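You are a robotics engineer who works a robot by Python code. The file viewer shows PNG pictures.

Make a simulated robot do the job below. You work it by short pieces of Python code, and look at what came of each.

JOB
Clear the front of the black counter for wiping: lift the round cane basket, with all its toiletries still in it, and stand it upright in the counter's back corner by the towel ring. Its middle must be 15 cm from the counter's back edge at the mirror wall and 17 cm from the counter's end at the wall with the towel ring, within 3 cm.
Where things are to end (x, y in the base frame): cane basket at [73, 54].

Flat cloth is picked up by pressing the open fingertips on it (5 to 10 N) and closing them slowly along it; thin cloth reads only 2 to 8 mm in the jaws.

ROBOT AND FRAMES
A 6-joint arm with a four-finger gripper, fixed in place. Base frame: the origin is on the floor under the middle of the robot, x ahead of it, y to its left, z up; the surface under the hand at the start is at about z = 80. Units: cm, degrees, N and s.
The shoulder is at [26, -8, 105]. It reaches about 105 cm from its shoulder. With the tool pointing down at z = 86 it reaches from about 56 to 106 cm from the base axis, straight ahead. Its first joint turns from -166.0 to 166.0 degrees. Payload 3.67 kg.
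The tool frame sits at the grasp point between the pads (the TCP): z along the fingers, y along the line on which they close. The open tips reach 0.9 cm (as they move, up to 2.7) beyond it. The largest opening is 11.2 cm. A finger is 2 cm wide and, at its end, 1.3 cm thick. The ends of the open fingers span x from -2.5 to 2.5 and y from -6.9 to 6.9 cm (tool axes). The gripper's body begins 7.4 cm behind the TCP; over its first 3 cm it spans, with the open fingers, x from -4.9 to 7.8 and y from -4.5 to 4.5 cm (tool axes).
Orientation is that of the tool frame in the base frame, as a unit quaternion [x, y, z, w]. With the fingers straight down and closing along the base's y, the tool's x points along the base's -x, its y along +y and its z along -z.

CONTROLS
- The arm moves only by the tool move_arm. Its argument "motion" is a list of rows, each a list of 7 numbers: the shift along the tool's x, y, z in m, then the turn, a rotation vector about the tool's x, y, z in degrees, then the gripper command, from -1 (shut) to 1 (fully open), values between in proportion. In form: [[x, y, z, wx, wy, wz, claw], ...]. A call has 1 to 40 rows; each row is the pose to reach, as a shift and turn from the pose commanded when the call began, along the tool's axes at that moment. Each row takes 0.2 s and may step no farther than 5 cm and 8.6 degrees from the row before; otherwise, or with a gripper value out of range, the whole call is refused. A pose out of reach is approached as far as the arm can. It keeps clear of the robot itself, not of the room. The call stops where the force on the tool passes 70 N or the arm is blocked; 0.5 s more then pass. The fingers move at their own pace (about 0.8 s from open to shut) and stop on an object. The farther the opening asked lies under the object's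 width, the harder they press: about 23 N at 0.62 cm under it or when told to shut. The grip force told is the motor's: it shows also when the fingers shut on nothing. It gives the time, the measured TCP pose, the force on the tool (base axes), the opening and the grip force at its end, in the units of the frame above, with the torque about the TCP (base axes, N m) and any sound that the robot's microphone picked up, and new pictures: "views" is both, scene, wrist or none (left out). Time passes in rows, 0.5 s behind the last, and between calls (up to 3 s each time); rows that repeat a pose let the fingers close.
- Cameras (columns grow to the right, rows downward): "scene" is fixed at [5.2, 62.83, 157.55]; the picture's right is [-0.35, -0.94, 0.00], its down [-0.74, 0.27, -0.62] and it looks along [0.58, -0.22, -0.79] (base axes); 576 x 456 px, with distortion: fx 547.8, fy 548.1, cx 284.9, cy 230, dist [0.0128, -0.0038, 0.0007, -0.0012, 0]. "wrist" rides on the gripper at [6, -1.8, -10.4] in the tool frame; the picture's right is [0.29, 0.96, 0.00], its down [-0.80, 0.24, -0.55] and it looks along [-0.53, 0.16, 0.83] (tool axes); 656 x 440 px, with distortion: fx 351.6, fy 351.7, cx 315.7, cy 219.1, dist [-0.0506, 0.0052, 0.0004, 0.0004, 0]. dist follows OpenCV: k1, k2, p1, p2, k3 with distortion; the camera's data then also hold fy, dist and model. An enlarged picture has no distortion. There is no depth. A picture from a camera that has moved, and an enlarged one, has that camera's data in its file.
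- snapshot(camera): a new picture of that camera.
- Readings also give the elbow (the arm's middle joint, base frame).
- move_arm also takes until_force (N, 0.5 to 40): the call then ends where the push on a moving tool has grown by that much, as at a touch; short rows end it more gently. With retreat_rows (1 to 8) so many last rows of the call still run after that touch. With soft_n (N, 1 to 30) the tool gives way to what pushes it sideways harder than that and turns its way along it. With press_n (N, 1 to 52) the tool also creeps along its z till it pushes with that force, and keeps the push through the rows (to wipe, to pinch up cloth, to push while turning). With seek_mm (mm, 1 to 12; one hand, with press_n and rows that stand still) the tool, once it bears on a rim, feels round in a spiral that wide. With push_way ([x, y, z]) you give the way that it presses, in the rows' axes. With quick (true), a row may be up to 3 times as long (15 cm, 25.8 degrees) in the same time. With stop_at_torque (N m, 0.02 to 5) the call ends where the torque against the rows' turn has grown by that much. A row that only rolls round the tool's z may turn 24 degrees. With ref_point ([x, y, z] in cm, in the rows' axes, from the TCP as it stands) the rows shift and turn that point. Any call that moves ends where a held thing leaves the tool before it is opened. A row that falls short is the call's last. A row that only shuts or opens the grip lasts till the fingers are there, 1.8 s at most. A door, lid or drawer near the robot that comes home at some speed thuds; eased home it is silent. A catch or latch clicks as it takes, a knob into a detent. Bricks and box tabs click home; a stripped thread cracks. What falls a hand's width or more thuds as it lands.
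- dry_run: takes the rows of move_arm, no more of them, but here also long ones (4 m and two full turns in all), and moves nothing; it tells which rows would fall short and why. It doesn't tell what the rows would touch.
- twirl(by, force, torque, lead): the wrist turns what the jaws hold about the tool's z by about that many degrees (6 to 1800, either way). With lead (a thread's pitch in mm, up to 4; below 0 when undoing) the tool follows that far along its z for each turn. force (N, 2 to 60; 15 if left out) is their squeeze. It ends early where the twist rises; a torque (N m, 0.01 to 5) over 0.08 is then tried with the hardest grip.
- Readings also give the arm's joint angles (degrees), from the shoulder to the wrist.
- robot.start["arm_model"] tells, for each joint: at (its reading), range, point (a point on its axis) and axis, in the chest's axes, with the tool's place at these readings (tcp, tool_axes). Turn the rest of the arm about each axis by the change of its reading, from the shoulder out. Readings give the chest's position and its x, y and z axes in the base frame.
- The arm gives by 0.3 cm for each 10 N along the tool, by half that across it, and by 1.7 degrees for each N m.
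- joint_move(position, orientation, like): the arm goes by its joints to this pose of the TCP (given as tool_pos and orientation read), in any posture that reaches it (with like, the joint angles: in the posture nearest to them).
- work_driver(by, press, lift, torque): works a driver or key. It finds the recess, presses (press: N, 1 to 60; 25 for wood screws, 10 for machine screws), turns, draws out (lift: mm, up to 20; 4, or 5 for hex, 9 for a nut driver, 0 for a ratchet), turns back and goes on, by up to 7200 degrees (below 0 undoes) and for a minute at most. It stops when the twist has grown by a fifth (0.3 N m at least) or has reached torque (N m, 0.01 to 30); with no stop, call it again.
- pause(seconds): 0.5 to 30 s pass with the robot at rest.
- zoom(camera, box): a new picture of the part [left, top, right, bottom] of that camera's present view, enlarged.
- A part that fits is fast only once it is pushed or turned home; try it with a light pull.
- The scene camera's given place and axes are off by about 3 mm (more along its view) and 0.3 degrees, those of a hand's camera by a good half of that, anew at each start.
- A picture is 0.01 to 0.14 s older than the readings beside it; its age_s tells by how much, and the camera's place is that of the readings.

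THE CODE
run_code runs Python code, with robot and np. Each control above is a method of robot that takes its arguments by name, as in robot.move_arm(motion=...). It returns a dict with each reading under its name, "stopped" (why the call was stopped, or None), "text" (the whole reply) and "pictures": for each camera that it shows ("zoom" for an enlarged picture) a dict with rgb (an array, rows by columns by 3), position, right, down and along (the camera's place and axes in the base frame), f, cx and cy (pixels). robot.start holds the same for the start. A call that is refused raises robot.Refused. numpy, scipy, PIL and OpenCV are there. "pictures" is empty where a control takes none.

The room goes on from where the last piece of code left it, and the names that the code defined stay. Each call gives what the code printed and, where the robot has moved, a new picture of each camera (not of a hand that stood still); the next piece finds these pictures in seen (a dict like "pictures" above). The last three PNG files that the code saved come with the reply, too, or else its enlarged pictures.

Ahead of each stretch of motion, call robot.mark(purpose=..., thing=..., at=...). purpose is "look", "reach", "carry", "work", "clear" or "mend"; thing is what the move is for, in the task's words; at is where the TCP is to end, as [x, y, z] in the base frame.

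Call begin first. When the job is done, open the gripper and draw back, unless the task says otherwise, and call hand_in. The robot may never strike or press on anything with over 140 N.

Request:
begin()

```text
The code runs in /workdir/runs/start0.
clock: 0.0
tool_pos: [33.25, 45.86, 111.54]
orientation: [-0.001, 1.0, 0.001, -0.001]
force: [0.9, -0.4, -0.2]
ft_torque: [0.02, 0.02, -0.01]
grip_width: 11.2
grasp_force: 0.1
joint angles: [-89.7, 18.1, 0.0, 91.4, 0.0, 70.5, 89.7]
elbow: [25.89, 9.28, 144.07]
chest position: [26.12, 0.18, 104.84]
chest axes: [[1.0, 0.0004, -0.0011], [-0.0004, 1.0, -0.001], [0.0011, 0.001, 1.0]]
at 0 s; pictures: scene, wrist
```

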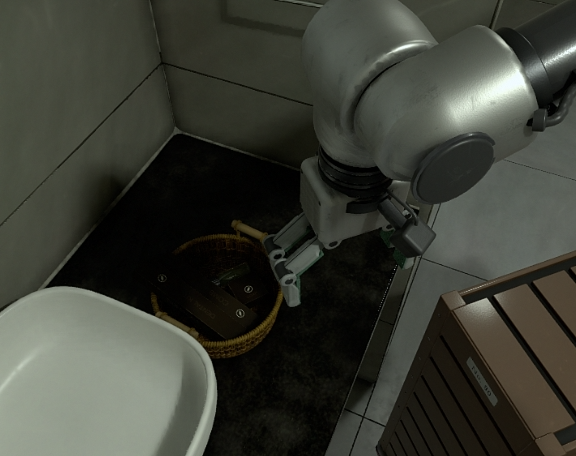

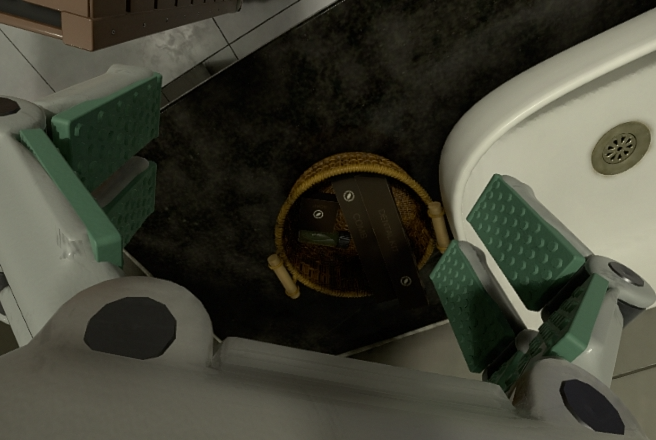

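```python
import numpy as np, cv2
from PIL import Image
s=robot.start
print({k:v for k,v in s.items() if k not in('pictures',)})
for k,p in s['pictures'].items():
    print(k,{a:b for a,b in p.items() if a!='rgb'})
def bright(rgb,g=0.5):
    return (255*(rgb/255.)**g).astype(np.uint8)
z1=robot.zoom(camera='scene',box=[130,200,310,370])
z2=robot.zoom(camera='wrist',box=[250,130,470,320])
for n,z in(('z1',z1),('z2',z2)):
    p=z['pictures']['zoom']
    print({a:b for a,b in p.items() if a!='rgb'},p['rgb'].shape)
    Image.fromarray(bright(p['rgb'])).save(n+'.png')
Image.fromarray(bright(s['pictures']['scene']['rgb'])).resize((1152,912),Image.LANCZOS).save('sc.png')
```

```text
{'stopped': None, 'text': 'clock: 0.0\ntool_pos: [33.25, 45.86, 111.54]\norientation: [-0.001, 1.0, 0.001, -0.001]\nforce: [0.9, -0.4, -0.2]\nft_torque: [0.02, 0.02, -0.01]\ngrip_width: 11.2\ngrasp_force: 0.1\njoint angles: [-89.7, 18.1, 0.0, 91.4, 0.0, 70.5, 89.7]\nelbow: [25.89, 9.28, 144.07]\nchest position: [26.12, 0.18, 104.84]\nchest axes: [[1.0, 0.0004, -0.0011], [-0.0004, 1.0, -0.001], [0.0011, 0.001, 1.0]]', 'clock': 0.0, 'tool_pos': [33.25, 45.86, 111.54], 'orientation': [-0.001, 1.0, 0.001, -0.001], 'force': [0.9, -0.4, -0.2], 'ft_torque': [0.02, 0.02, -0.01], 'grip_width': 11.2, 'grasp_force': 0.1, 'joint angles': [-89.7, 18.1, 0.0, 91.4, 0.0, 70.5, 89.7], 'elbow': [25.89, 9.28, 144.07], 'chest position': [26.12, 0.18, 104.84], 'chest axes': [[1.0, 0.0004, -0.0011], [-0.0004, 1.0, -0.001], [0.0011, 0.001, 1.0]], 'arm_model': {'at': [-89.74, 18.1, 0.0, 91.42, 0.01, 70.47, 89.69], 'range': [[-164.0, 164.0], [-84.0, 118.0], [0.0, 0.0], [2.0, 147.0], [-164.0, 164.0], [-115.0, 115.0], [-172.0, 172.0]], 'point': [[-0.1, -8.09, -14.9], [-0.11, -8.1, 0.1], [-0.11, -4.16, 12.19], [-0.08, 8.84, 39.17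], [-0.02, 21.52, 38.94], [6.99, 45.59, 30.43], [7.0, 45.6, 23.43]], 'axis': [[0.0011, 0.001, -1.0], [-1.0, 0.0045, -0.0011], [0.0, 0.0, 0.0], [-1.0, 0.0045, -0.0011], [0.0046, 0.9429, -0.3331], [-1.0, 0.0045, -0.0008], [0.0008, 0.0012, -1.0]], 'slides': [False, False, False, False, False, False, False], 'tcp': [7.01, 45.62, 6.78], 'tool_axes': [[-1.0, -0.0009, -0.0008], [-0.0009, 1.0, 0.0012], [0.0008, 0.0012, -1.0]]}}
scene {'position': array([  5.2 ,  62.83, 157.55]), 'right': array([-0.3494, -0.937 ,  0.    ]), 'down': array([-0.737 ,  0.2749, -0.6175]), 'along': array([ 0.5786, -0.2158, -0.7866]), 'f': 547.8, 'cx': 284.9, 'cy': 230.0, 'fy': 548.1, 'dist': array([ 0.0128, -0.0038,  0.0007, -0.0012,  0.    ]), 'model': 'radial', 'age_s': 0.022}
wrist {'position': array([ 27.31,  43.89, 121.8 ]), 'right': array([-2.888e-01,  9.573e-01,  2.000e-04]), 'down': array([0.7976, 0.2406, 0.5531]), 'along': array([ 0.5295,  0.1599, -0.8331]), 'f': 351.6, 'cx': 315.7, 'cy': 219.1, 'fy': 351.7, 'dist': array([-0.0506,  0.0052,  0.0004,  0.0004,  0.    ]), 'model': 'radial', 'age_s': 0.045}
{'position': array([  5.2 ,  62.83, 157.55]), 'right': array([-0.3494, -0.937 ,  0.    ]), 'down': array([-0.737 ,  0.2749, -0.6175]), 'along': array([ 0.5786, -0.2158, -0.7866]), 'f': 1466.0, 'cx': 461.2, 'cy': 80.2, 'age_s': 0.022} (454, 576, 3)
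{'position': array([ 27.31,  43.89, 121.8 ]), 'right': array([-2.888e-01,  9.573e-01,  2.000e-04]), 'down': array([0.7976, 0.2406, 0.5531]), 'along': array([ 0.5295,  0.1599, -0.8331]), 'f': 810.4, 'cx': 224.0, 'cy': 208.0, 'age_s': 0.045} (444, 656, 3)
at 0 s; pictures: z1.png, z2.png, sc.png
```

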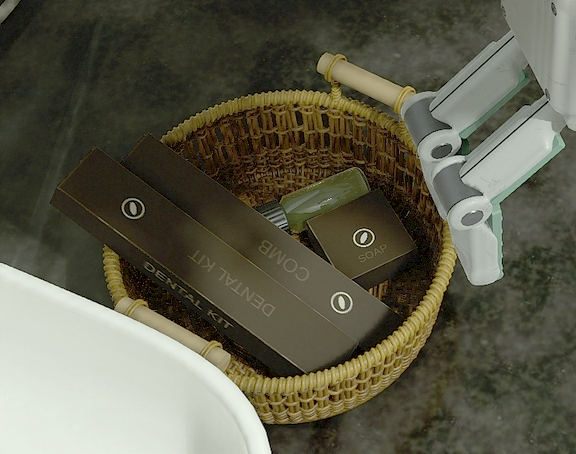

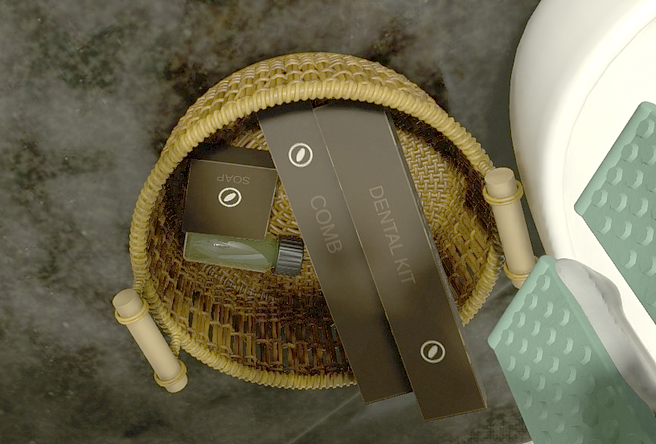

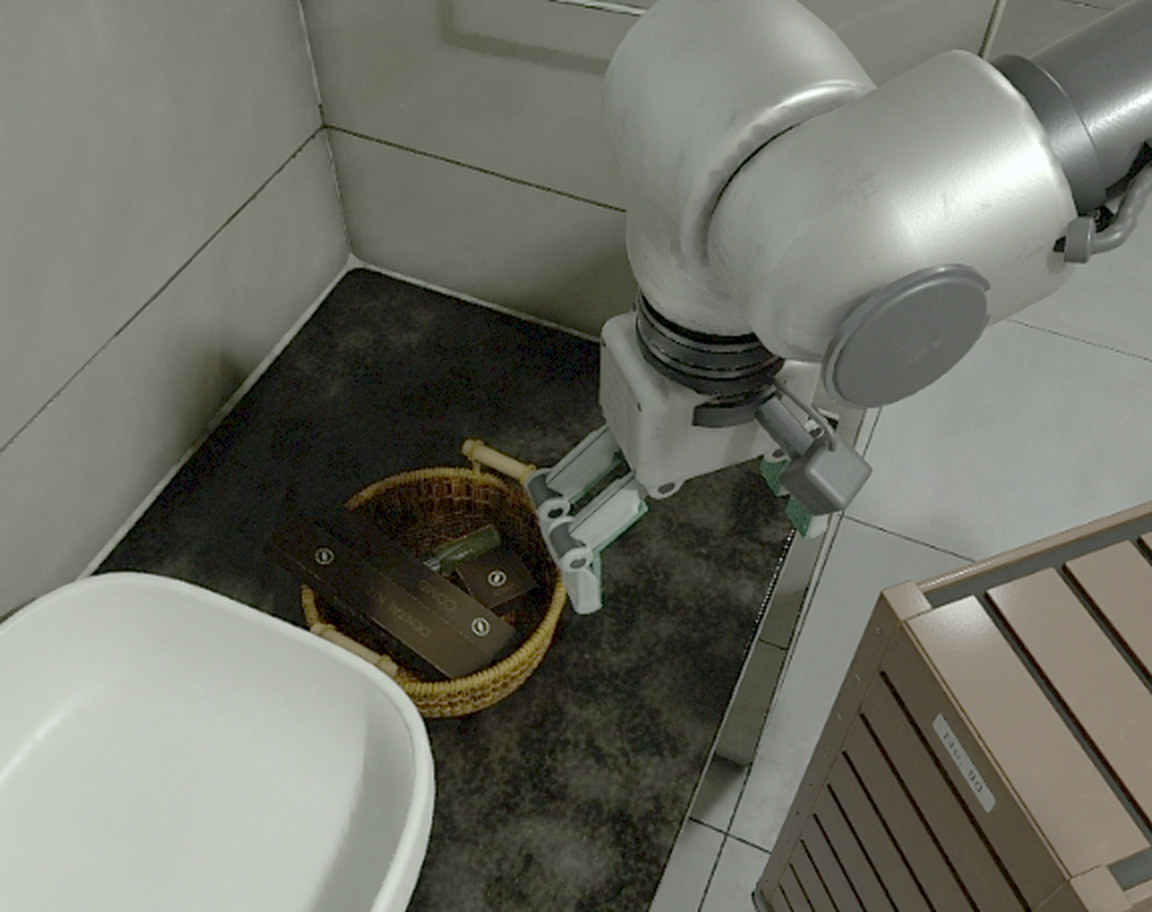

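```python
def ray(p,u,v):
    if 'dist' in p and p.get('dist') is not None:
        K=np.array([[p['f'],0,p['cx']],[0,p.get('fy',p['f']),p['cy']],[0,0,1]])
        x,y=cv2.undistortPoints(np.array([[[u,v]]],float),K,np.array(p['dist']))[0,0]
    else:
        x,y=(u-p['cx'])/p['f'],(v-p['cy'])/p['f']
    d=np.array(p['along'])+x*np.array(p['right'])+y*np.array(p['down'])
    return np.array(p['position']),d/np.linalg.norm(d)
def onz(p,u,v,z):
    o,d=ray(p,u,v); return o+d*(z-o[2])/d[2]
def tri(*obs):
    A=np.zeros((3,3));b=np.zeros(3);rs=[]
    for p,u,v in obs:
        o,d=ray(p,u,v);M=np.eye(3)-np.outer(d,d);A+=M;b+=M@o;rs.append((o,M))
    X=np.linalg.solve(A,b)
    return X.round(2),[round(float(np.linalg.norm(M@(X-o))),2) for o,M in rs]
def proj(p,X):
    X=np.atleast_2d(X)-np.array(p['position'])
    c=np.stack([X@np.array(p['right']),X@np.array(p['down']),X@np.array(p['along'])],1)
    if p.get('dist') is not None:
        K=np.array([[p['f'],0,p['cx']],[0,p.get('fy',p['f']),p['cy']],[0,0,1]])
        return cv2.projectPoints(c,np.zeros(3),np.zeros(3),K,np.array(p['dist']))[0][:,0]
    return np.stack([p['f']*c[:,0]/c[:,2]+p['cx'],p['f']*c[:,1]/c[:,2]+p['cy']],1)
S0=s['pictures']['scene'];W0=s['pictures']['wrist']
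P1=z1['pictures']['zoom'];P2=z2['pictures']['zoom']
for n,a,b in [('soap',(364,238),(230,197)),('comb',(341,302),(300,154)),('dental',(133,208),(432,351)),('farH end',(326,63),(175,384)),('nearH end',(222,360),(499,181)),('bottle end',(364,180),(185,248)),('dental corner',(96,149),(424,421)),('comb corner',(148,133),(364,404))]:
    print(n,tri((P1,*a),(P2,*b)))
for uv in [(178,134),(300,171),(48,287),(110,213),(325,455),(396,266)]:
    print(uv,onz(S0,*uv,80).round(1))
for uv in [(165,108),(345,0),(340,355),(445,322)]:
    print(uv,onz(W0,*uv,80).round(1))
z3=robot.zoom(camera='scene',box=[100,0,350,200])
z4=robot.zoom(camera='wrist',box=[100,220,480,440])
for n,z in(('z3',z3),('z4',z4)):
    p=z['pictures']['zoom']
    Image.fromarray(bright(p['rgb'])).resize((p['rgb'].shape[1]*2,p['rgb'].shape[0]*2),Image.LANCZOS).save(n+'.png')
```

```text
soap (array([51.98, 51.74, 81.41]), [0.13, 0.13])
comb (array([47.68, 54.5 , 82.25]), [0.05, 0.05])
dental (array([54.27, 64.28, 88.27]), [0.18, 0.18])
farH end (array([59.95, 51.04, 89.1 ]), [0.29, 0.29])
nearH end (array([42.66, 62.05, 89.3 ]), [0.1, 0.1])
bottle end (array([56.54, 50.28, 80.92]), [0.28, 0.28])
dental corner (array([58.09, 65.3 , 89.68]), [0.31, 0.31])
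comb corner (array([59.22, 62.27, 88.25]), [0.27, 0.27])
(178, 134) [93.9 53.5 80. ]
(300, 171) [75.  33.6 80. ]
(48, 287) [64.7 82.5 80. ]
(110, 213) [77.2 70.3 80. ]
(325, 455) [24. 50. 80.]
(396, 266) [48.3 26.5 80. ]
(165, 108) [43.8 30.1 80. ]
(345, 0) [27.2 47.  80. ]
(340, 355) [82.8 65.6 80. ]
(445, 322) [68.4 80.5 80. ]
at 0 s; pictures: z3.png, z4.png
```

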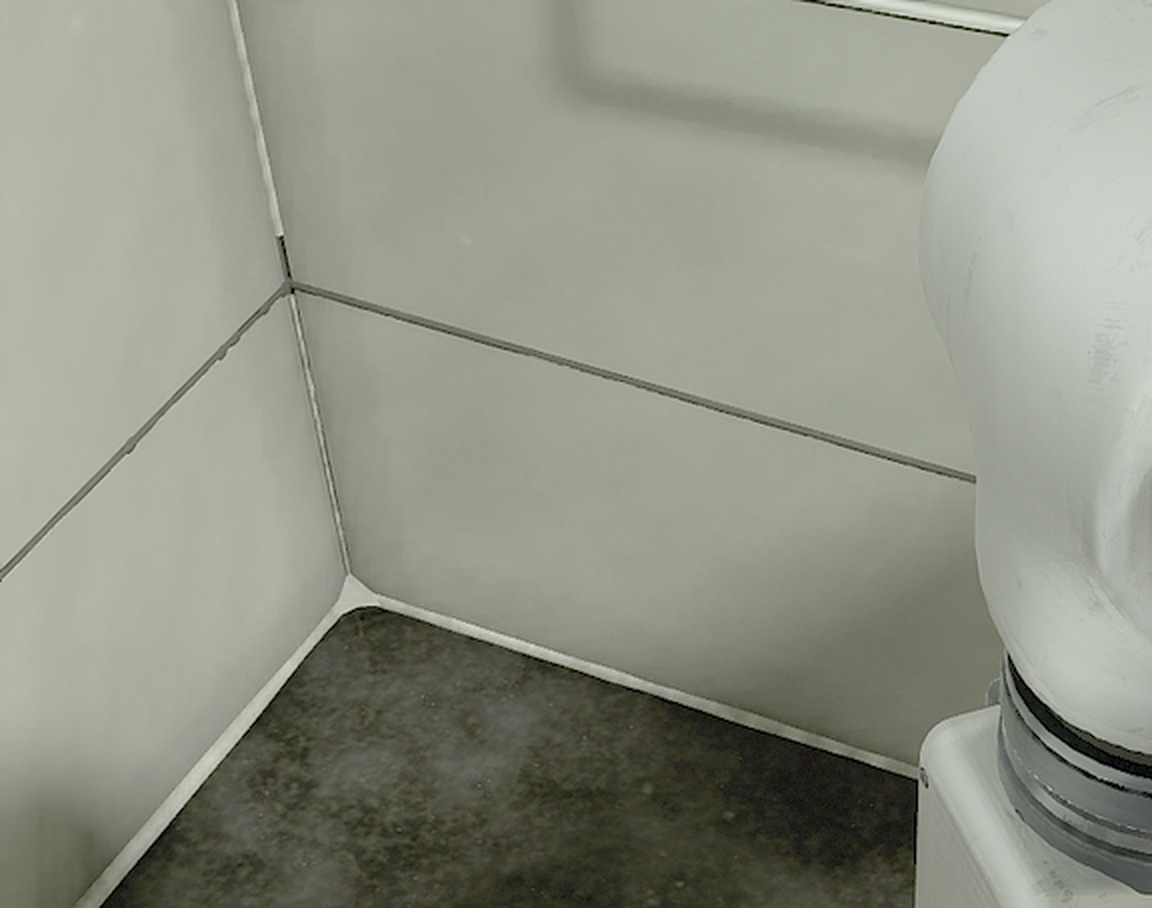

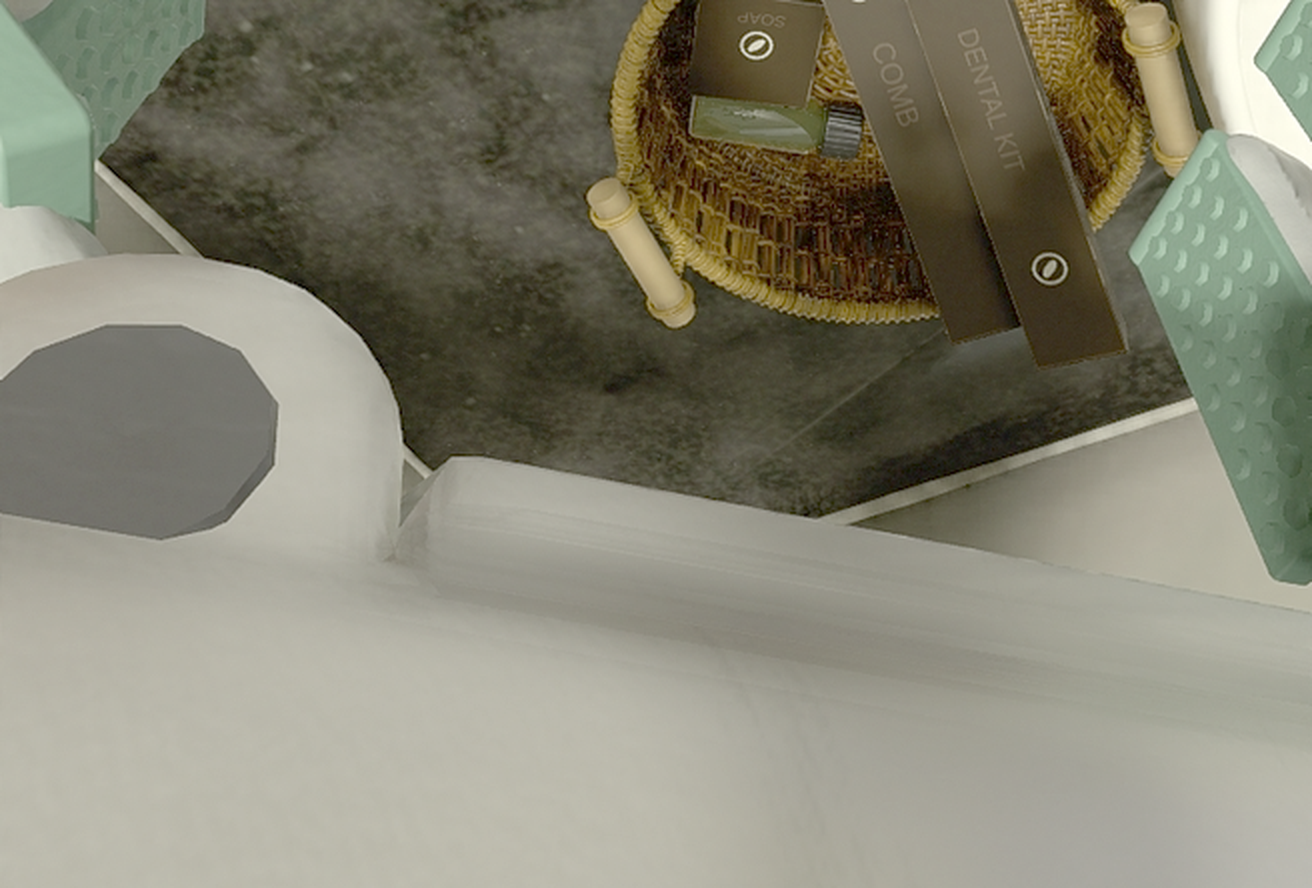

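```python
def save(p,n,k=2,g=0.5,pts=None):
    im=cv2.resize(bright(p['rgb'],g),None,fx=k,fy=k,interpolation=cv2.INTER_CUBIC)
    if pts:
        for X,col in pts:
            for u,v in proj(p,X):
                if abs(u)<5000 and abs(v)<5000: cv2.circle(im,(int(round((u+.5)*k-.5)),int(round((v+.5)*k-.5))),2,col,-1)
    Image.fromarray(im).save(n+'.png')
save(P1,'a');save(P2,'b')
save(W0,'c')
```

```text
at 0 s; pictures: a.png, b.png, c.png
```

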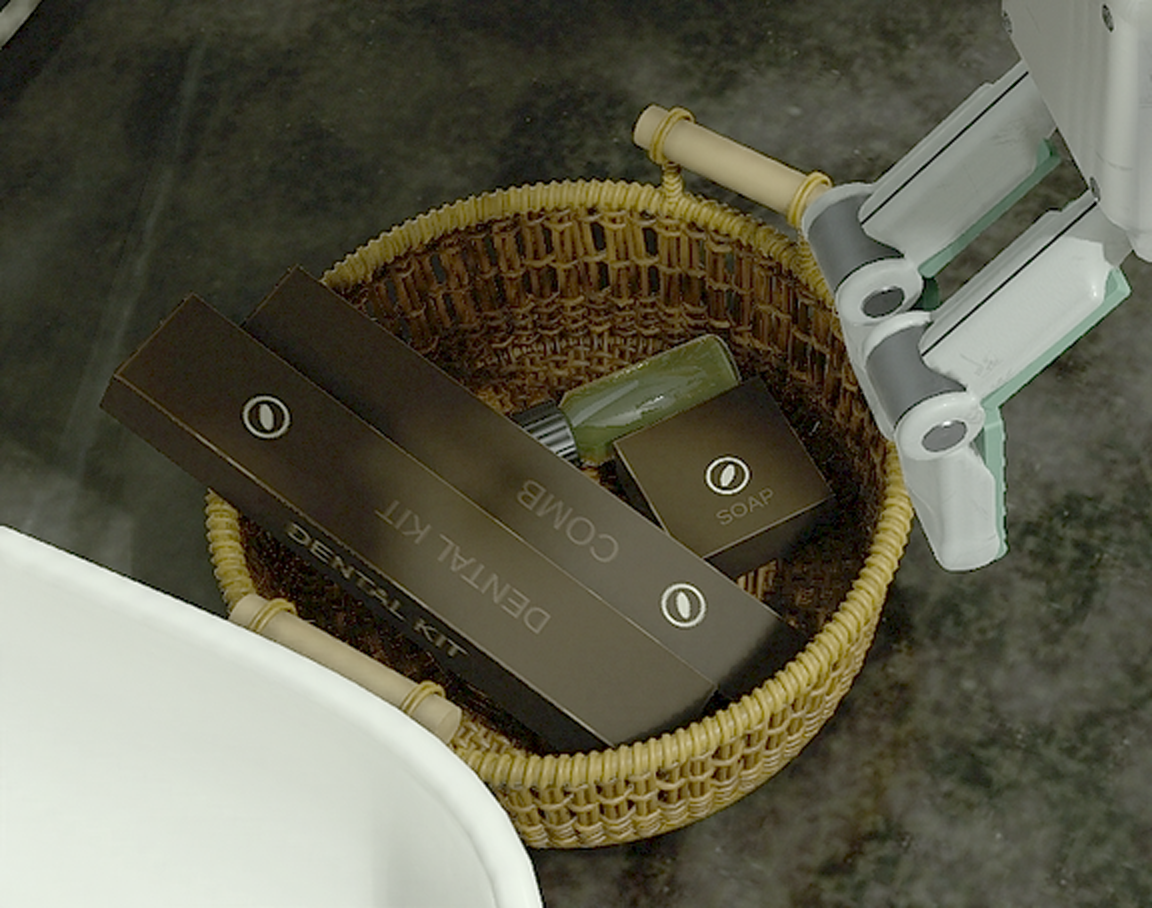

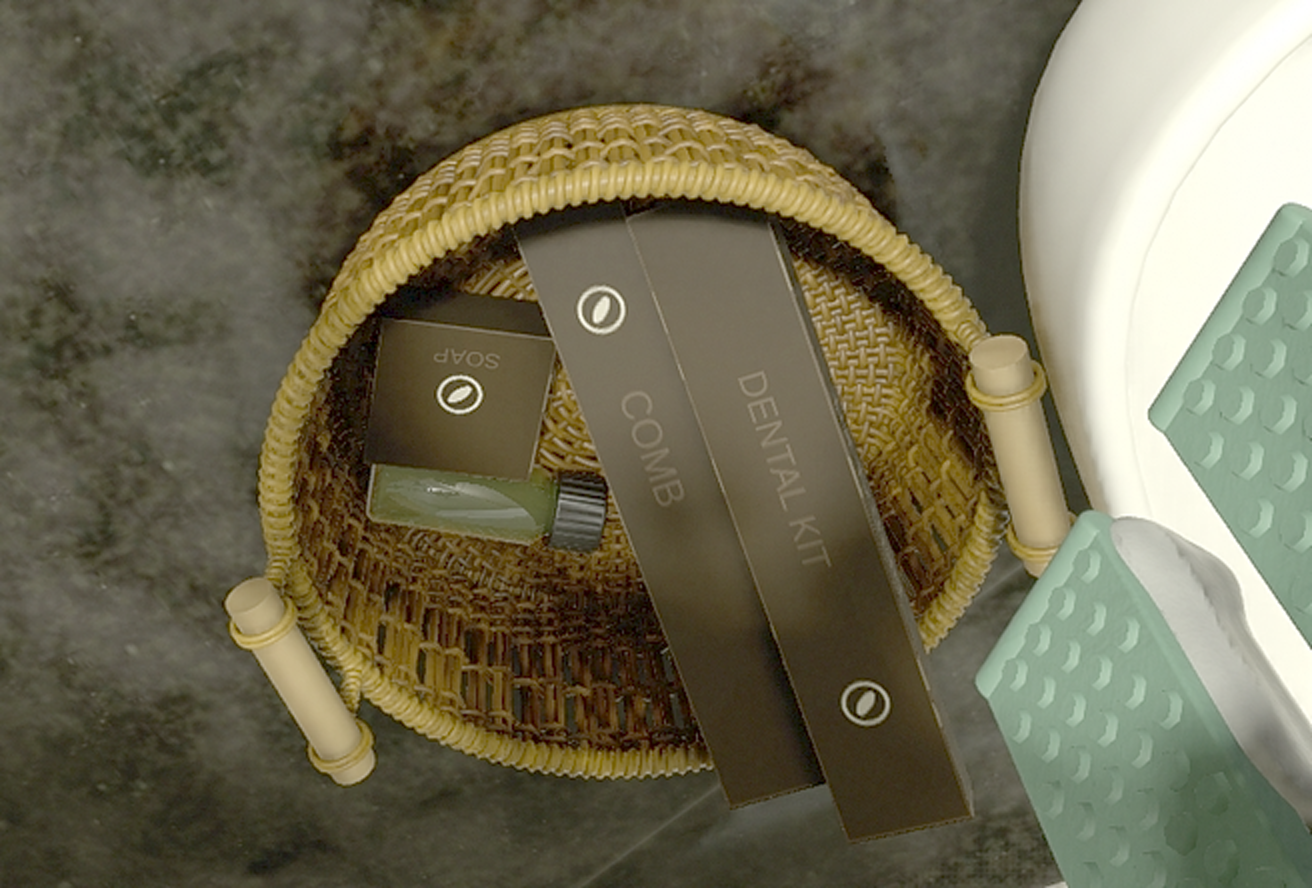

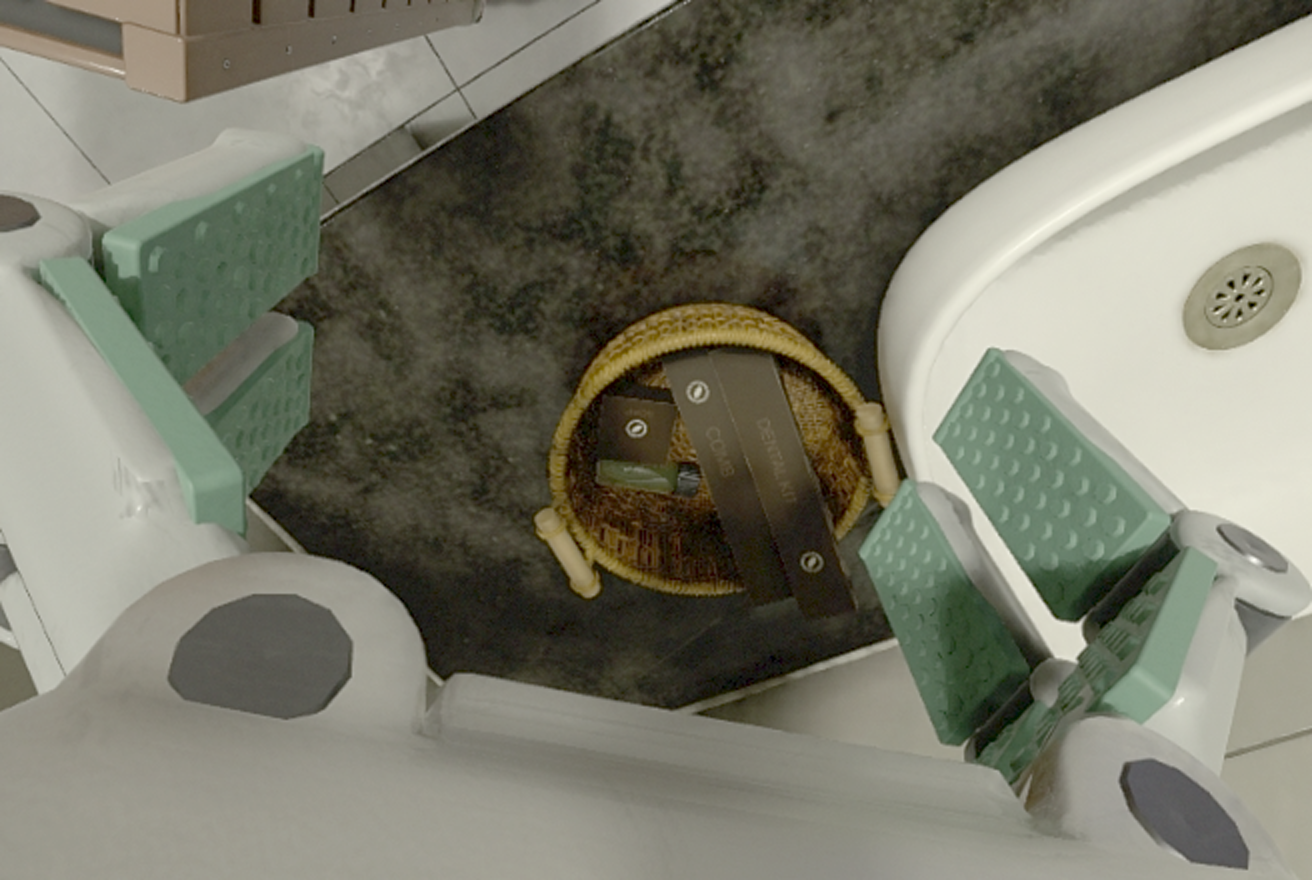

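```python
from scipy.optimize import least_squares
ra=np.array([(345,268),(400,238),(470,212),(550,195),(630,197),(720,220),(790,255),(897,500),(885,560),(850,625),(790,685),(720,730),(640,760),(560,772),(490,765),(235,580),(222,520)])/2-.25
rb=np.array([(280,560),(276,480),(290,400),(330,325),(390,265),(460,222),(540,193),(630,180),(720,183),(800,203),(880,243),(945,300),(985,550),(945,620),(690,760),(600,762),(520,752),(440,725),(380,690),(320,630)])/2-.25
def fitc(P):
    f=least_squares(lambda c:np.hypot(P[:,0]-c[0],P[:,1]-c[1])-c[2],[P[:,0].mean(),P[:,1].mean(),10]);return f.x.round(2),round(f.fun.std(),3)
for z in(84,85,86,87,88):
    print(z,fitc(np.array([onz(P1,*q,z) for q in ra])),fitc(np.array([onz(P2,*q,z) for q in rb])))
C=np.array([51,56.5])
def pol(X): d=X[:2]-C; return round(np.hypot(*d),1),round(np.degrees(np.arctan2(d[1],d[0]))%360)
for n,a,b in [('soap',(727,476),(460,395)),('soapc1',(833,495),(382,320)),('soapc2',(760,377),(366,463)),('soapc3',(614,443),(528,481)),('comb',(683,605),(601,310)),('dental',(266,416),(865,704)),('dent low',(716,686),(627,216)),('dent hi1',(191,294),(848,840)),('dent hi2',(114,376),(972,818)),('comb hi',(298,266),(729,806)),('post',(675,205),(350,690))]:
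    X,e=tri((P1,a[0]/2-.25,a[1]/2-.25),(P2,b[0]/2-.25,b[1]/2-.25));print(n,X,e,pol(X))
sa=np.array([(30,604),(90,578),(140,572),(200,587),(300,625),(380,668),(420,715),(434,780),(428,860)])/2
sb=np.array([(1300,20),(1150,92),(1020,158),(930,228),(885,300),(880,370),(898,460)])/2
for z in (88,91,94):
    print(z,np.array([onz(S0,*q,z)[:2] for q in sa]).round(1).tolist(),'\n  ',np.array([onz(W0,*q,z)[:2] for q in sb]).round(1).tolist())
```

```text
84 (array([52.41, 56.54, 10.  ]), np.float64(0.077)) (array([52.79, 57.25, 10.49]), np.float64(0.081))
85 (array([51.76, 56.62,  9.87]), np.float64(0.076)) (array([52.12, 56.9 , 10.21]), np.float64(0.079))
86 (array([51.12, 56.71,  9.73]), np.float64(0.075)) (array([51.44, 56.54,  9.93]), np.float64(0.077))
87 (array([50.48, 56.79,  9.6 ]), np.float64(0.074)) (array([50.77, 56.19,  9.65]), np.float64(0.075))
88 (array([49.84, 56.88,  9.46]), np.float64(0.073)) (array([50.09, 55.84,  9.38]), np.float64(0.073))
soap [52.09 51.76 81.27] [0.12, 0.12] (np.float64(4.9), 283)
soapc1 [50.51 48.9  80.91] [0.1, 0.1] (np.float64(7.6), 266)
soapc2 [55.01 49.7  81.6 ] [0.16, 0.16] (np.float64(7.9), 301)
soapc3 [54.37 54.66 81.42] [0.15, 0.15] (np.float64(3.8), 331)
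comb [47.65 54.5  82.33] [0.08, 0.08] (np.float64(3.9), 211)
dental [54.26 64.29 88.31] [0.19, 0.19] (np.float64(8.4), 67)
dent low [45.02 54.35 81.77] [0.01, 0.01] (np.float64(6.4), 200)
dent hi1 [58.24 65.34 89.56] [0.21, 0.21] (np.float64(11.4), 51)
dent hi2 [55.83 67.89 90.12] [0.25, 0.25] (np.float64(12.4), 67)
comb hi [59.16 62.24 88.26] [0.22, 0.22] (np.float64(10.0), 35)
post [59.05 50.78 86.6 ] [0.54, 0.54] (np.float64(9.9), 325)
88 [[57.6, 85.2], [58.4, 81.0], [57.6, 77.4], [54.7, 73.5], [49.0, 67.2], [43.6, 62.7], [39.2, 61.0], [34.5, 61.4], [29.6, 63.2]] 
   [[19.6, 71.8], [24.3, 67.2], [28.6, 63.1], [32.8, 60.7], [36.9, 60.4], [40.6, 62.1], [45.7, 66.0]]
91 [[55.4, 84.3], [56.1, 80.2], [55.4, 76.8], [52.6, 73.0], [47.1, 67.0], [42.0, 62.7], [37.8, 61.1], [33.2, 61.5], [28.6, 63.2]] 
   [[20.3, 69.3], [24.5, 65.2], [28.5, 61.4], [32.3, 59.2], [36.0, 58.9], [39.4, 60.5], [44.1, 64.0]]
94 [[53.1, 83.3], [53.8, 79.4], [53.1, 76.2], [50.5, 72.6], [45.2, 66.9], [40.3, 62.7], [36.3, 61.2], [32.0, 61.5], [27.5, 63.1]] 
   [[21.0, 66.8], [24.8, 63.1], [28.4, 59.7], [31.9, 57.8], [35.2, 57.5], [38.2, 58.8], [42.4, 62.0]]
at 0 s; pictures: none, as the robot has not moved
```

```python
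C=np.array([51.15,56.55])
def circ(c,r,z,n=90,a0=0,a1=360):
    a=np.radians(np.linspace(a0,a1,n));return np.stack([c[0]+r*np.cos(a),c[1]+r*np.sin(a),np.full(n,z)],1)
Cs=np.array([50.93,56.73]);Cw=np.array([51.24,56.43])
for nm,P,c,pts in(('scene',P1,Cs,[(560,848),(660,838),(760,790),(830,715),(875,625)]),('wrist',P2,Cw,[(340,265),(400,193),(500,130),(630,103),(750,122),(850,188)])):
    for q in pts:
        print(nm,q,[round(float(np.linalg.norm(onz(P,q[0]/2-.25,q[1]/2-.25,z)[:2]-c)),2) for z in(85,84,83,82,81,80,79)])
za=robot.zoom(camera='wrist',box=[285,225,395,305])['pictures']['zoom']
zb=robot.zoom(camera='scene',box=[190,290,290,365])['pictures']['zoom']
save(za,'a');save(zb,'b')
```

```text
scene (560, 848) [11.25, 10.78, 10.31, 9.84, 9.37, 8.91, 8.44]
scene (660, 838) [11.42, 10.95, 10.47, 9.99, 9.52, 9.04, 8.56]
scene (760, 790) [11.22, 10.77, 10.33, 9.9, 9.46, 9.04, 8.62]
scene (830, 715) [10.64, 10.26, 9.9, 9.55, 9.22, 8.9, 8.61]
scene (875, 625) [10.01, 9.75, 9.52, 9.32, 9.15, 9.0, 8.89]
wrist (340, 265) [10.38, 10.1, 9.84, 9.6, 9.39, 9.2, 9.05]
wrist (400, 193) [10.82, 10.45, 10.09, 9.75, 9.41, 9.09, 8.78]
wrist (500, 130) [11.17, 10.74, 10.33, 9.91, 9.49, 9.08, 8.67]
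wrist (630, 103) [11.21, 10.79, 10.36, 9.94, 9.52, 9.1, 8.69]
wrist (750, 122) [10.93, 10.55, 10.18, 9.82, 9.48, 9.14, 8.81]
wrist (850, 188) [10.2, 9.92, 9.67, 9.44, 9.24, 9.07, 8.93]
at 0 s; pictures: a.png, b.png
```

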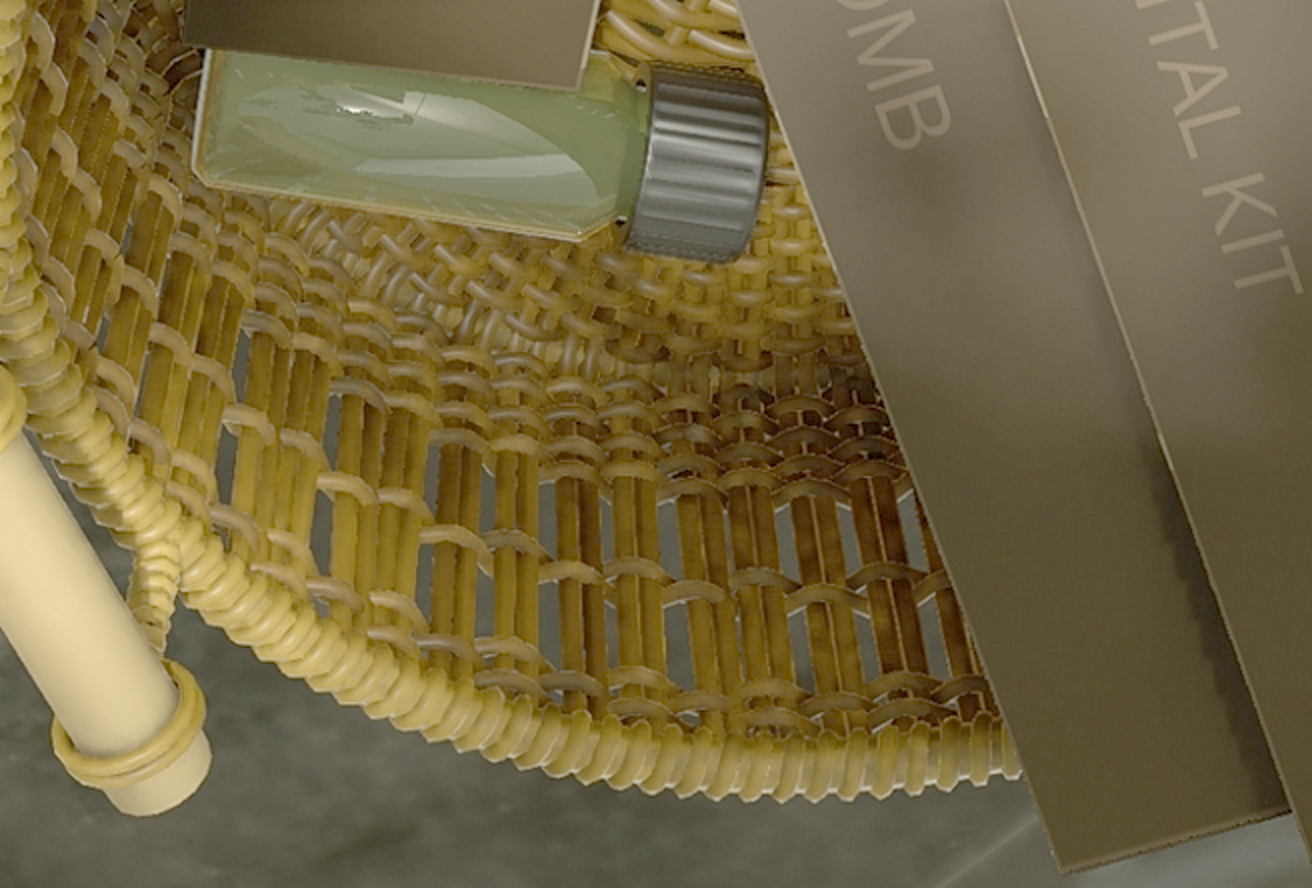

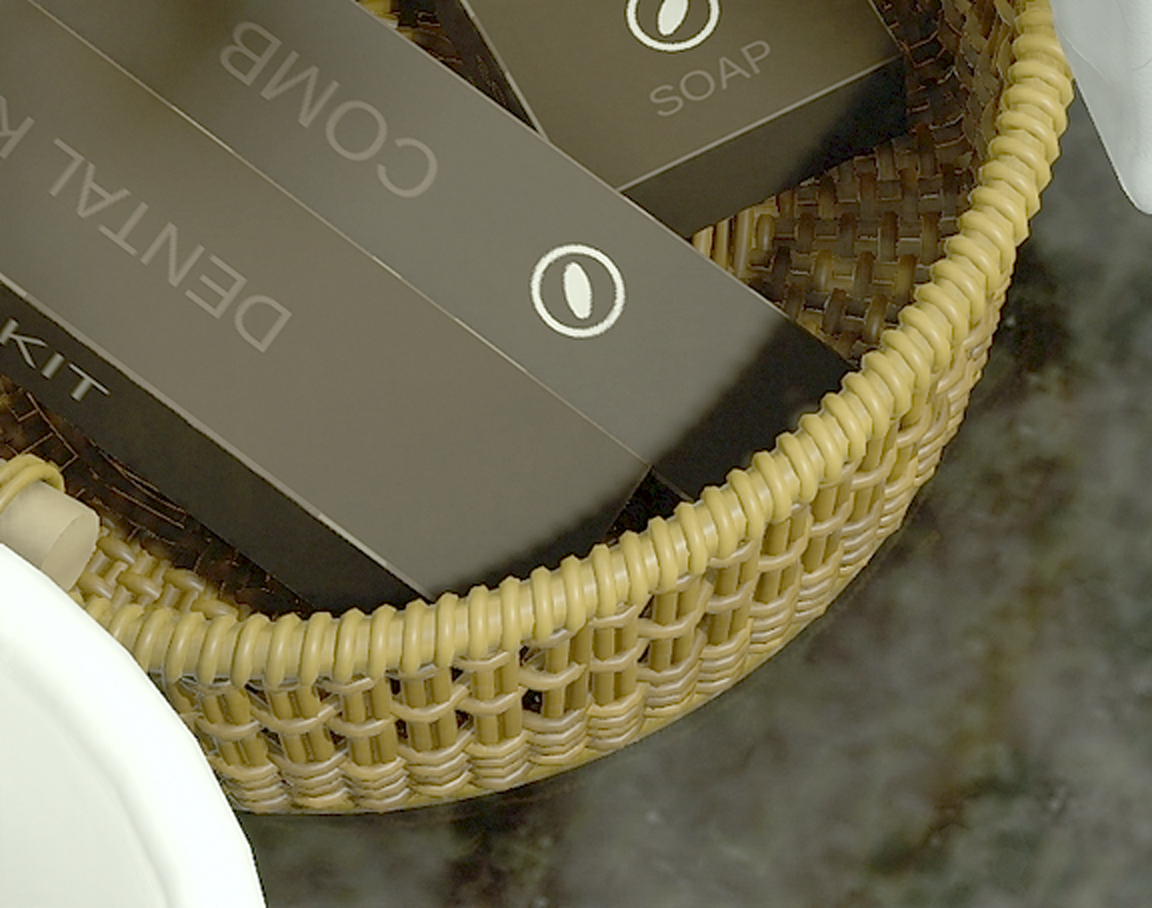

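```python
from scipy.spatial.transform import Rotation as Ro, Slerp
R0=Ro.from_quat(s['orientation']);p0=np.array(s['tool_pos'])
for q in [(990,350),(935,438),(1150,530),(1068,620),(905,482),(862,552),(945,742),(1030,690)]:
    o,d=ray(W0,q[0]/2,q[1]/2);o=R0.inv().apply(o-p0);d=R0.inv().apply(d)
    print(q,(o+d*(5.6-o[1])/d[1]).round(2))
def claw(w): return float(np.clip(2*w/11.2-1,-1,1))
def frame(az,tilt):
    u=np.array([np.cos(np.radians(az)),np.sin(np.radians(az)),0]);Z=np.array([0,0,1.]);t=np.radians(tilt)
    z=-Z*np.cos(t)-u*np.sin(t);y=-u*np.cos(t)+Z*np.sin(t)
    return Ro.from_matrix(np.stack([np.cross(y,z),y,z],1)),u
cmd={'p':p0.copy(),'R':R0,'g':1.0}
def rows(poses):
    return [[*(cmd['R'].inv().apply(np.array(p)-cmd['p'])/100),*(cmd['R'].inv()*R).as_rotvec(degrees=True),g] for p,R,g in poses]
def ease(t): return t*t*(3-2*t)
def line(p,R,g,n,frm=None):
    pa,Ra,ga=frm or (cmd['p'],cmd['R'],cmd['g'])
    sl=Slerp([0,1],Ro.concatenate([Ra,R]))
    return [(pa+(np.array(p)-pa)*ease(t),sl(ease(t)),ga+(g-ga)*ease(t)) for t in np.arange(1,n+1)/n]
def go(poses,**k):
    r=robot.move_arm(motion=[[float(x) for x in a] for a in rows(poses)],**k)
    if r['stopped']: cmd.update(p=np.array(r['tool_pos']),R=Ro.from_quat(r['orientation']),g=poses[-1][2])
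    else: cmd.update(p=np.array(poses[-1][0]),R=poses[-1][1],g=poses[-1][2])
    print(r['text']);return r
Rg,u=frame(215,10)
rim=np.array([*C,86.3])+9.75*u
zt=Rg.apply([0,0,1])
pre=rim-7*zt
print(rim,pre)
T=np.array([73-C[0],54-C[1],0])
print(robot.dry_run(motion=[[float(x) for x in a] for a in rows([(pre,Rg,0),(rim+zt,Rg,0),(rim+[0,0,5],Rg,0),(rim+T+[0,0,5],Rg,0),(rim+T+zt,Rg,0)])])['text'])
```

```text
(990, 350) [2.55 5.6  0.71]
(935, 438) [0.63 5.6  0.69]
(1150, 530) [ 2.5  5.6 -4. ]
(1068, 620) [ 0.87  5.6  -4.  ]
(905, 482) [-0.49  5.6   0.74]
(862, 552) [-2.37  5.6   0.68]
(945, 742) [-2.15  5.6  -3.89]
(1030, 690) [-0.22  5.6  -4.31]
[43.16326757 50.95762975 86.3       ] [42.16755775 50.26042623 93.19365427]
every row is in reach
at 0 s; pictures: scene, wrist
```

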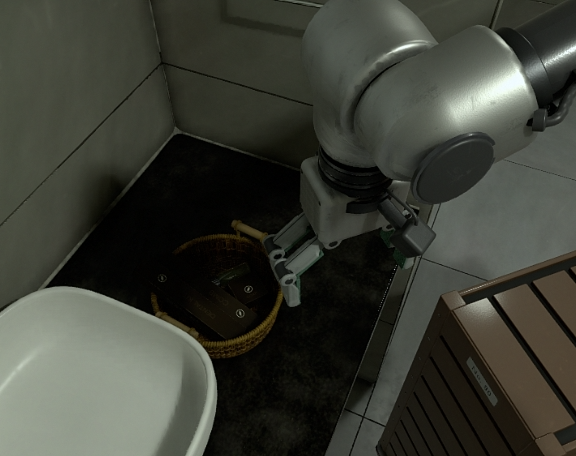

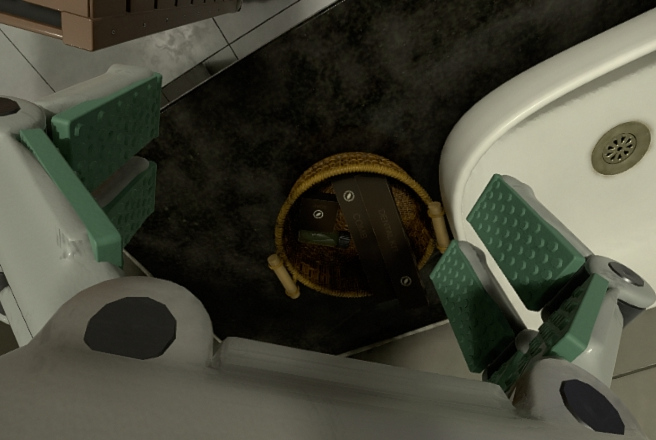

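```python
robot.mark(purpose='reach',thing='cane basket',at=[float(x) for x in pre])
r1=go(line(pre,Rg,claw(3.4),12),views='both')
W1=r1['pictures']['wrist'];S1=r1['pictures']['scene']
save(W1,'a',pts=[(circ(C,9.75,86.3),(255,0,0)),(rim,(0,255,255))])
```

```text
clock: 3.6
tool_pos: [42.09, 50.1, 93.18]
orientation: [0.46, 0.884, 0.079, 0.04]
force: [-0.3, 0.2, 0.0]
ft_torque: [0.02, 0.0, 0.0]
grip_width: 3.58
grasp_force: 0.1
joint angles: [-84.0, 31.9, 0.0, 102.0, -11.8, 39.9, 147.7]
elbow: [28.89, 17.39, 138.96]
joints allow a turn about the tool's z of: [20.0, -320.0]
chest position: [26.13, 0.19, 104.83]
chest axes: [[1.0, 0.0, -0.0011], [0.0, 1.0, -0.0012], [0.0011, 0.0012, 1.0]]
at 4 s; pictures: scene, wrist, a.png
```

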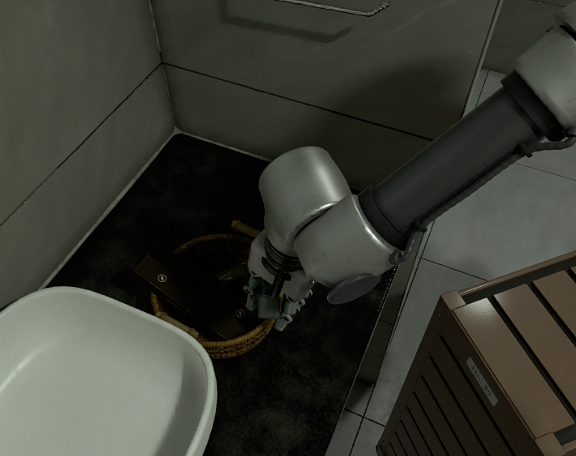

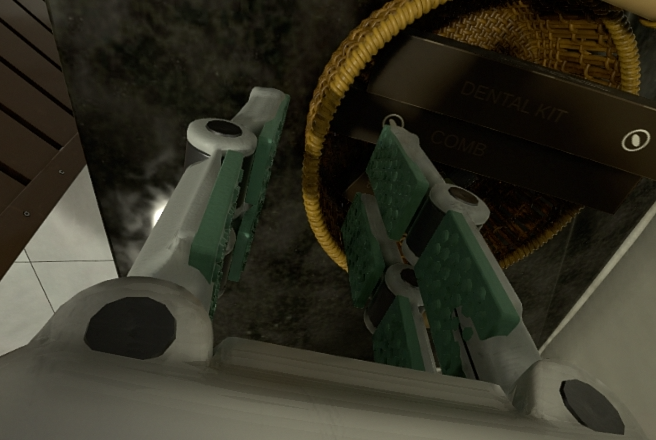

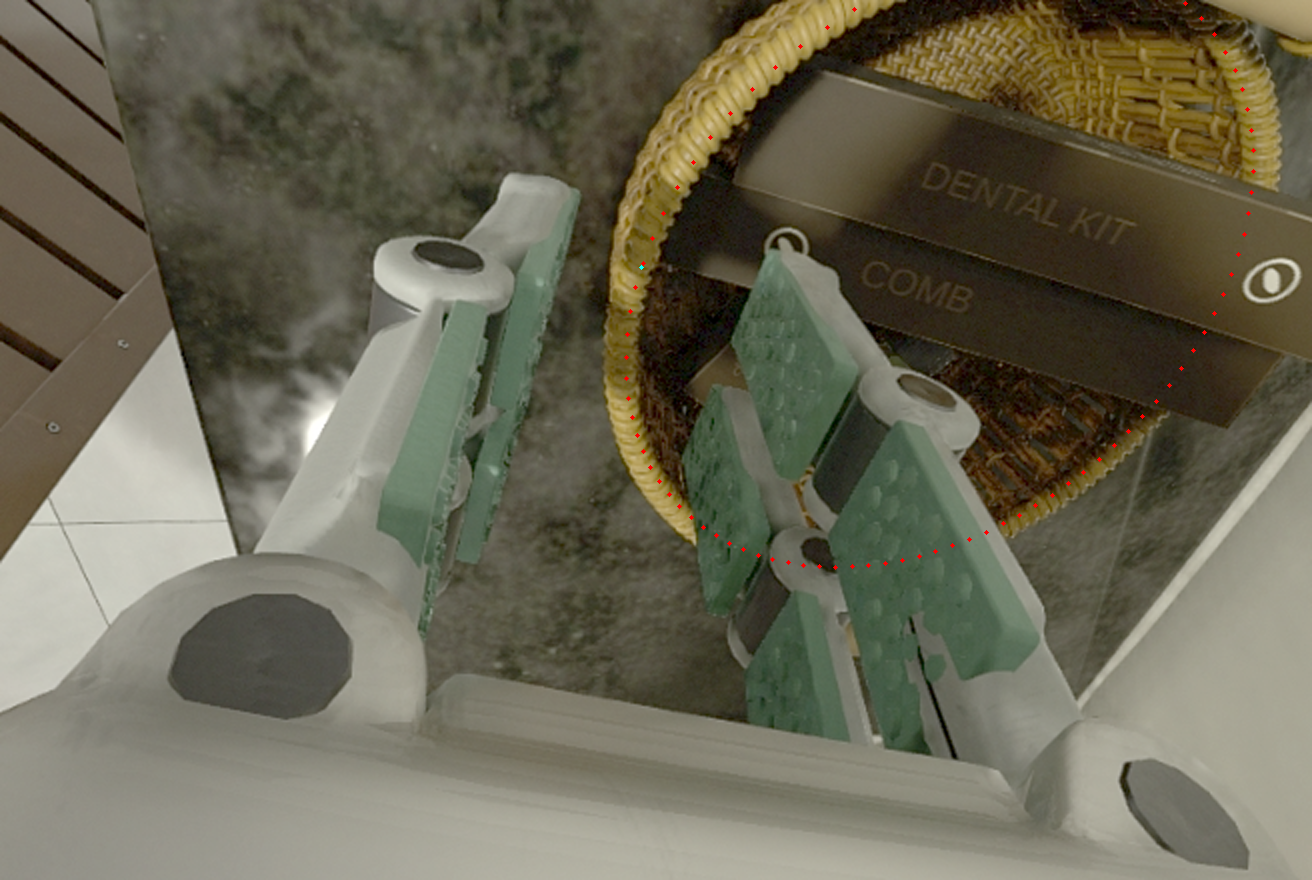

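```python
rc=np.array([(840,5),(790,35),(740,80),(695,135),(660,195),(635,260),(622,330),(624,400),(645,465),(680,515),(1020,520),(1090,475),(1140,432),(1262,160),(1255,100),(1235,50)])/2-.25
for z in(85.5,86,86.5,87,87.5):
    print(z,fitc(np.array([onz(P1,*q,z) for q in ra])),fitc(np.array([onz(P2,*q,z) for q in rb])),fitc(np.array([onz(W1,*q,z) for q in rc])))
h=lambda q:(q[0]/2-.25,q[1]/2-.25)
for n,a,b,c in [('comb',(683,605),(601,310),(787,245)),('dental',(266,416),(865,704),(1271,280)),('dent low',(716,686),(627,216),(732,182)),('comb hi',(298,266),(729,806),(1228,427)),('soapc1',(833,495),(382,320),(686,390))]:
    X,e=tri((P1,*h(a)),(P2,*h(b)),(W1,*h(c)));print(n,X,e,pol(X),tri((P2,*h(b)),(W1,*h(c))))
for z in(78,79,80):
    print(z,'front',[round(onz(W1,*h(q),z)[:2].sum(),2) for q in[(100,20),(160,280),(232,545)]],[round(onz(W0,*h(q),z)[:2].sum(),2) for q in[(330,220),(500,112),(680,5)]],
      'back',[round(onz(W1,*h(q),z)[:2].sum(),2) for q in[(1080,697),(1305,402)]],[round(onz(W0,*h(q),z)[:2].sum(),2) for q in[(680,708),(885,639)]],[round(onz(S0,*h(q),z)[:2].sum(),2) for q in[(95,573),(220,420),(340,280)]],
      'end',[round(onz(S0,*h(q),z)[:2]@[1,-1],2) for q in[(370,268),(480,303),(598,341)]])
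```

```text
85.5 (array([51.44, 56.67,  9.8 ]), np.float64(0.076)) (array([51.78, 56.72, 10.07]), np.float64(0.078)) (array([51.95, 56.78, 10.52]), np.float64(0.094))
86 (array([51.12, 56.71,  9.73]), np.float64(0.075)) (array([51.44, 56.54,  9.93]), np.float64(0.077)) (array([51.48, 56.67, 10.22]), np.float64(0.091))
86.5 (array([50.8 , 56.75,  9.66]), np.float64(0.075)) (array([51.11, 56.37,  9.79]), np.float64(0.076)) (array([51.02, 56.56,  9.93]), np.float64(0.088))
87 (array([50.48, 56.79,  9.6 ]), np.float64(0.074)) (array([50.77, 56.19,  9.65]), np.float64(0.075)) (array([50.56, 56.45,  9.63]), np.float64(0.086))
87.5 (array([50.16, 56.84,  9.53]), np.float64(0.074)) (array([50.43, 56.01,  9.52]), np.float64(0.074)) (array([50.1 , 56.34,  9.33]), np.float64(0.083))
comb [47.63 54.52 82.3 ] [0.06, 0.1, 0.05] (np.float64(4.1), 210) (array([47.83, 54.58, 82.  ]), [0.07, 0.07])
dental [54.03 64.23 88.68] [0.22, 0.21, 0.12] (np.float64(8.2), 69) (array([54.18, 64.23, 88.69]), [0.13, 0.13])
dent low [44.96 54.32 81.8 ] [0.04, 0.05, 0.09] (np.float64(6.6), 200) (array([44.8 , 54.25, 82.13]), [0.06, 0.06])
comb hi [58.75 62.16 88.84] [0.28, 0.27, 0.17] (np.float64(9.4), 36) (array([58.93, 62.13, 88.85]), [0.17, 0.17])
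soapc1 [50.19 48.85 81.55] [0.22, 0.07, 0.16] (np.float64(7.8), 263) (array([50.02, 48.78, 81.96]), [0.01, 0.01])
78 front [np.float64(72.82), np.float64(72.58), np.float64(72.47)] [np.float64(74.25), np.float64(74.14), np.float64(74.27)] back [np.float64(153.46), np.float64(152.64)] [np.float64(151.46), np.float64(151.2)] [np.float64(149.62), np.float64(150.33), np.float64(150.34)] end [np.float64(43.79), np.float64(43.97), np.float64(44.07)]
79 front [np.float64(73.45), np.float64(73.21), np.float64(73.11)] [np.float64(74.18), np.float64(74.08), np.float64(74.2)] back [np.float64(150.88), np.float64(150.09)] [np.float64(149.63), np.float64(149.37)] [np.float64(148.59), np.float64(149.3), np.float64(149.31)] end [np.float64(42.51), np.float64(42.69), np.float64(42.8)]
80 front [np.float64(74.07), np.float64(73.85), np.float64(73.75)] [np.float64(74.11), np.float64(74.01), np.float64(74.13)] back [np.float64(148.29), np.float64(147.54)] [np.float64(147.79), np.float64(147.55)] [np.float64(147.56), np.float64(148.26), np.float64(148.27)] end [np.float64(41.24), np.float64(41.42), np.float64(41.52)]
at 4 s; pictures: none, as the robot has not moved
```

```python
C=np.array([50.8,56.47]);rim=np.array([*C,86.8])+9.73*u
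gp=rim+1.2*zt+np.array([0.05,0.1,0])
robot.mark(purpose='reach',thing='cane basket',at=[float(x) for x in gp])
ps=line(gp,Rg,claw(3.4),8)+[(gp,Rg,-1.0)]
r2=go(ps,views='both')
W2=r2['pictures']['wrist'];S2=r2['pictures']['scene']
save(W2,'a',pts=[(circ(C,9.73,86.8),(255,0,0))])
zb=robot.zoom(camera='scene',box=[130,200,310,370])['pictures']['zoom'];save(zb,'b')
```

```text
clock: 6.5
tool_pos: [42.9, 50.94, 85.68]
orientation: [0.461, 0.883, 0.077, 0.039]
force: [-0.6, -0.1, -0.4]
ft_torque: [0.0, 0.0, -0.01]
grip_width: 1.12
grasp_force: 22.5
joint angles: [-83.2, 39.3, 0.0, 102.6, -14.0, 32.1, 149.8]
elbow: [29.38, 21.89, 135.2]
joints allow a turn about the tool's z of: [20.0, -320.0]
chest position: [26.13, 0.2, 104.83]
chest axes: [[1.0, 0.0, -0.0011], [0.0, 1.0, -0.0013], [0.0011, 0.0013, 1.0]]
at 7 s; pictures: scene, wrist, a.png, b.png
```

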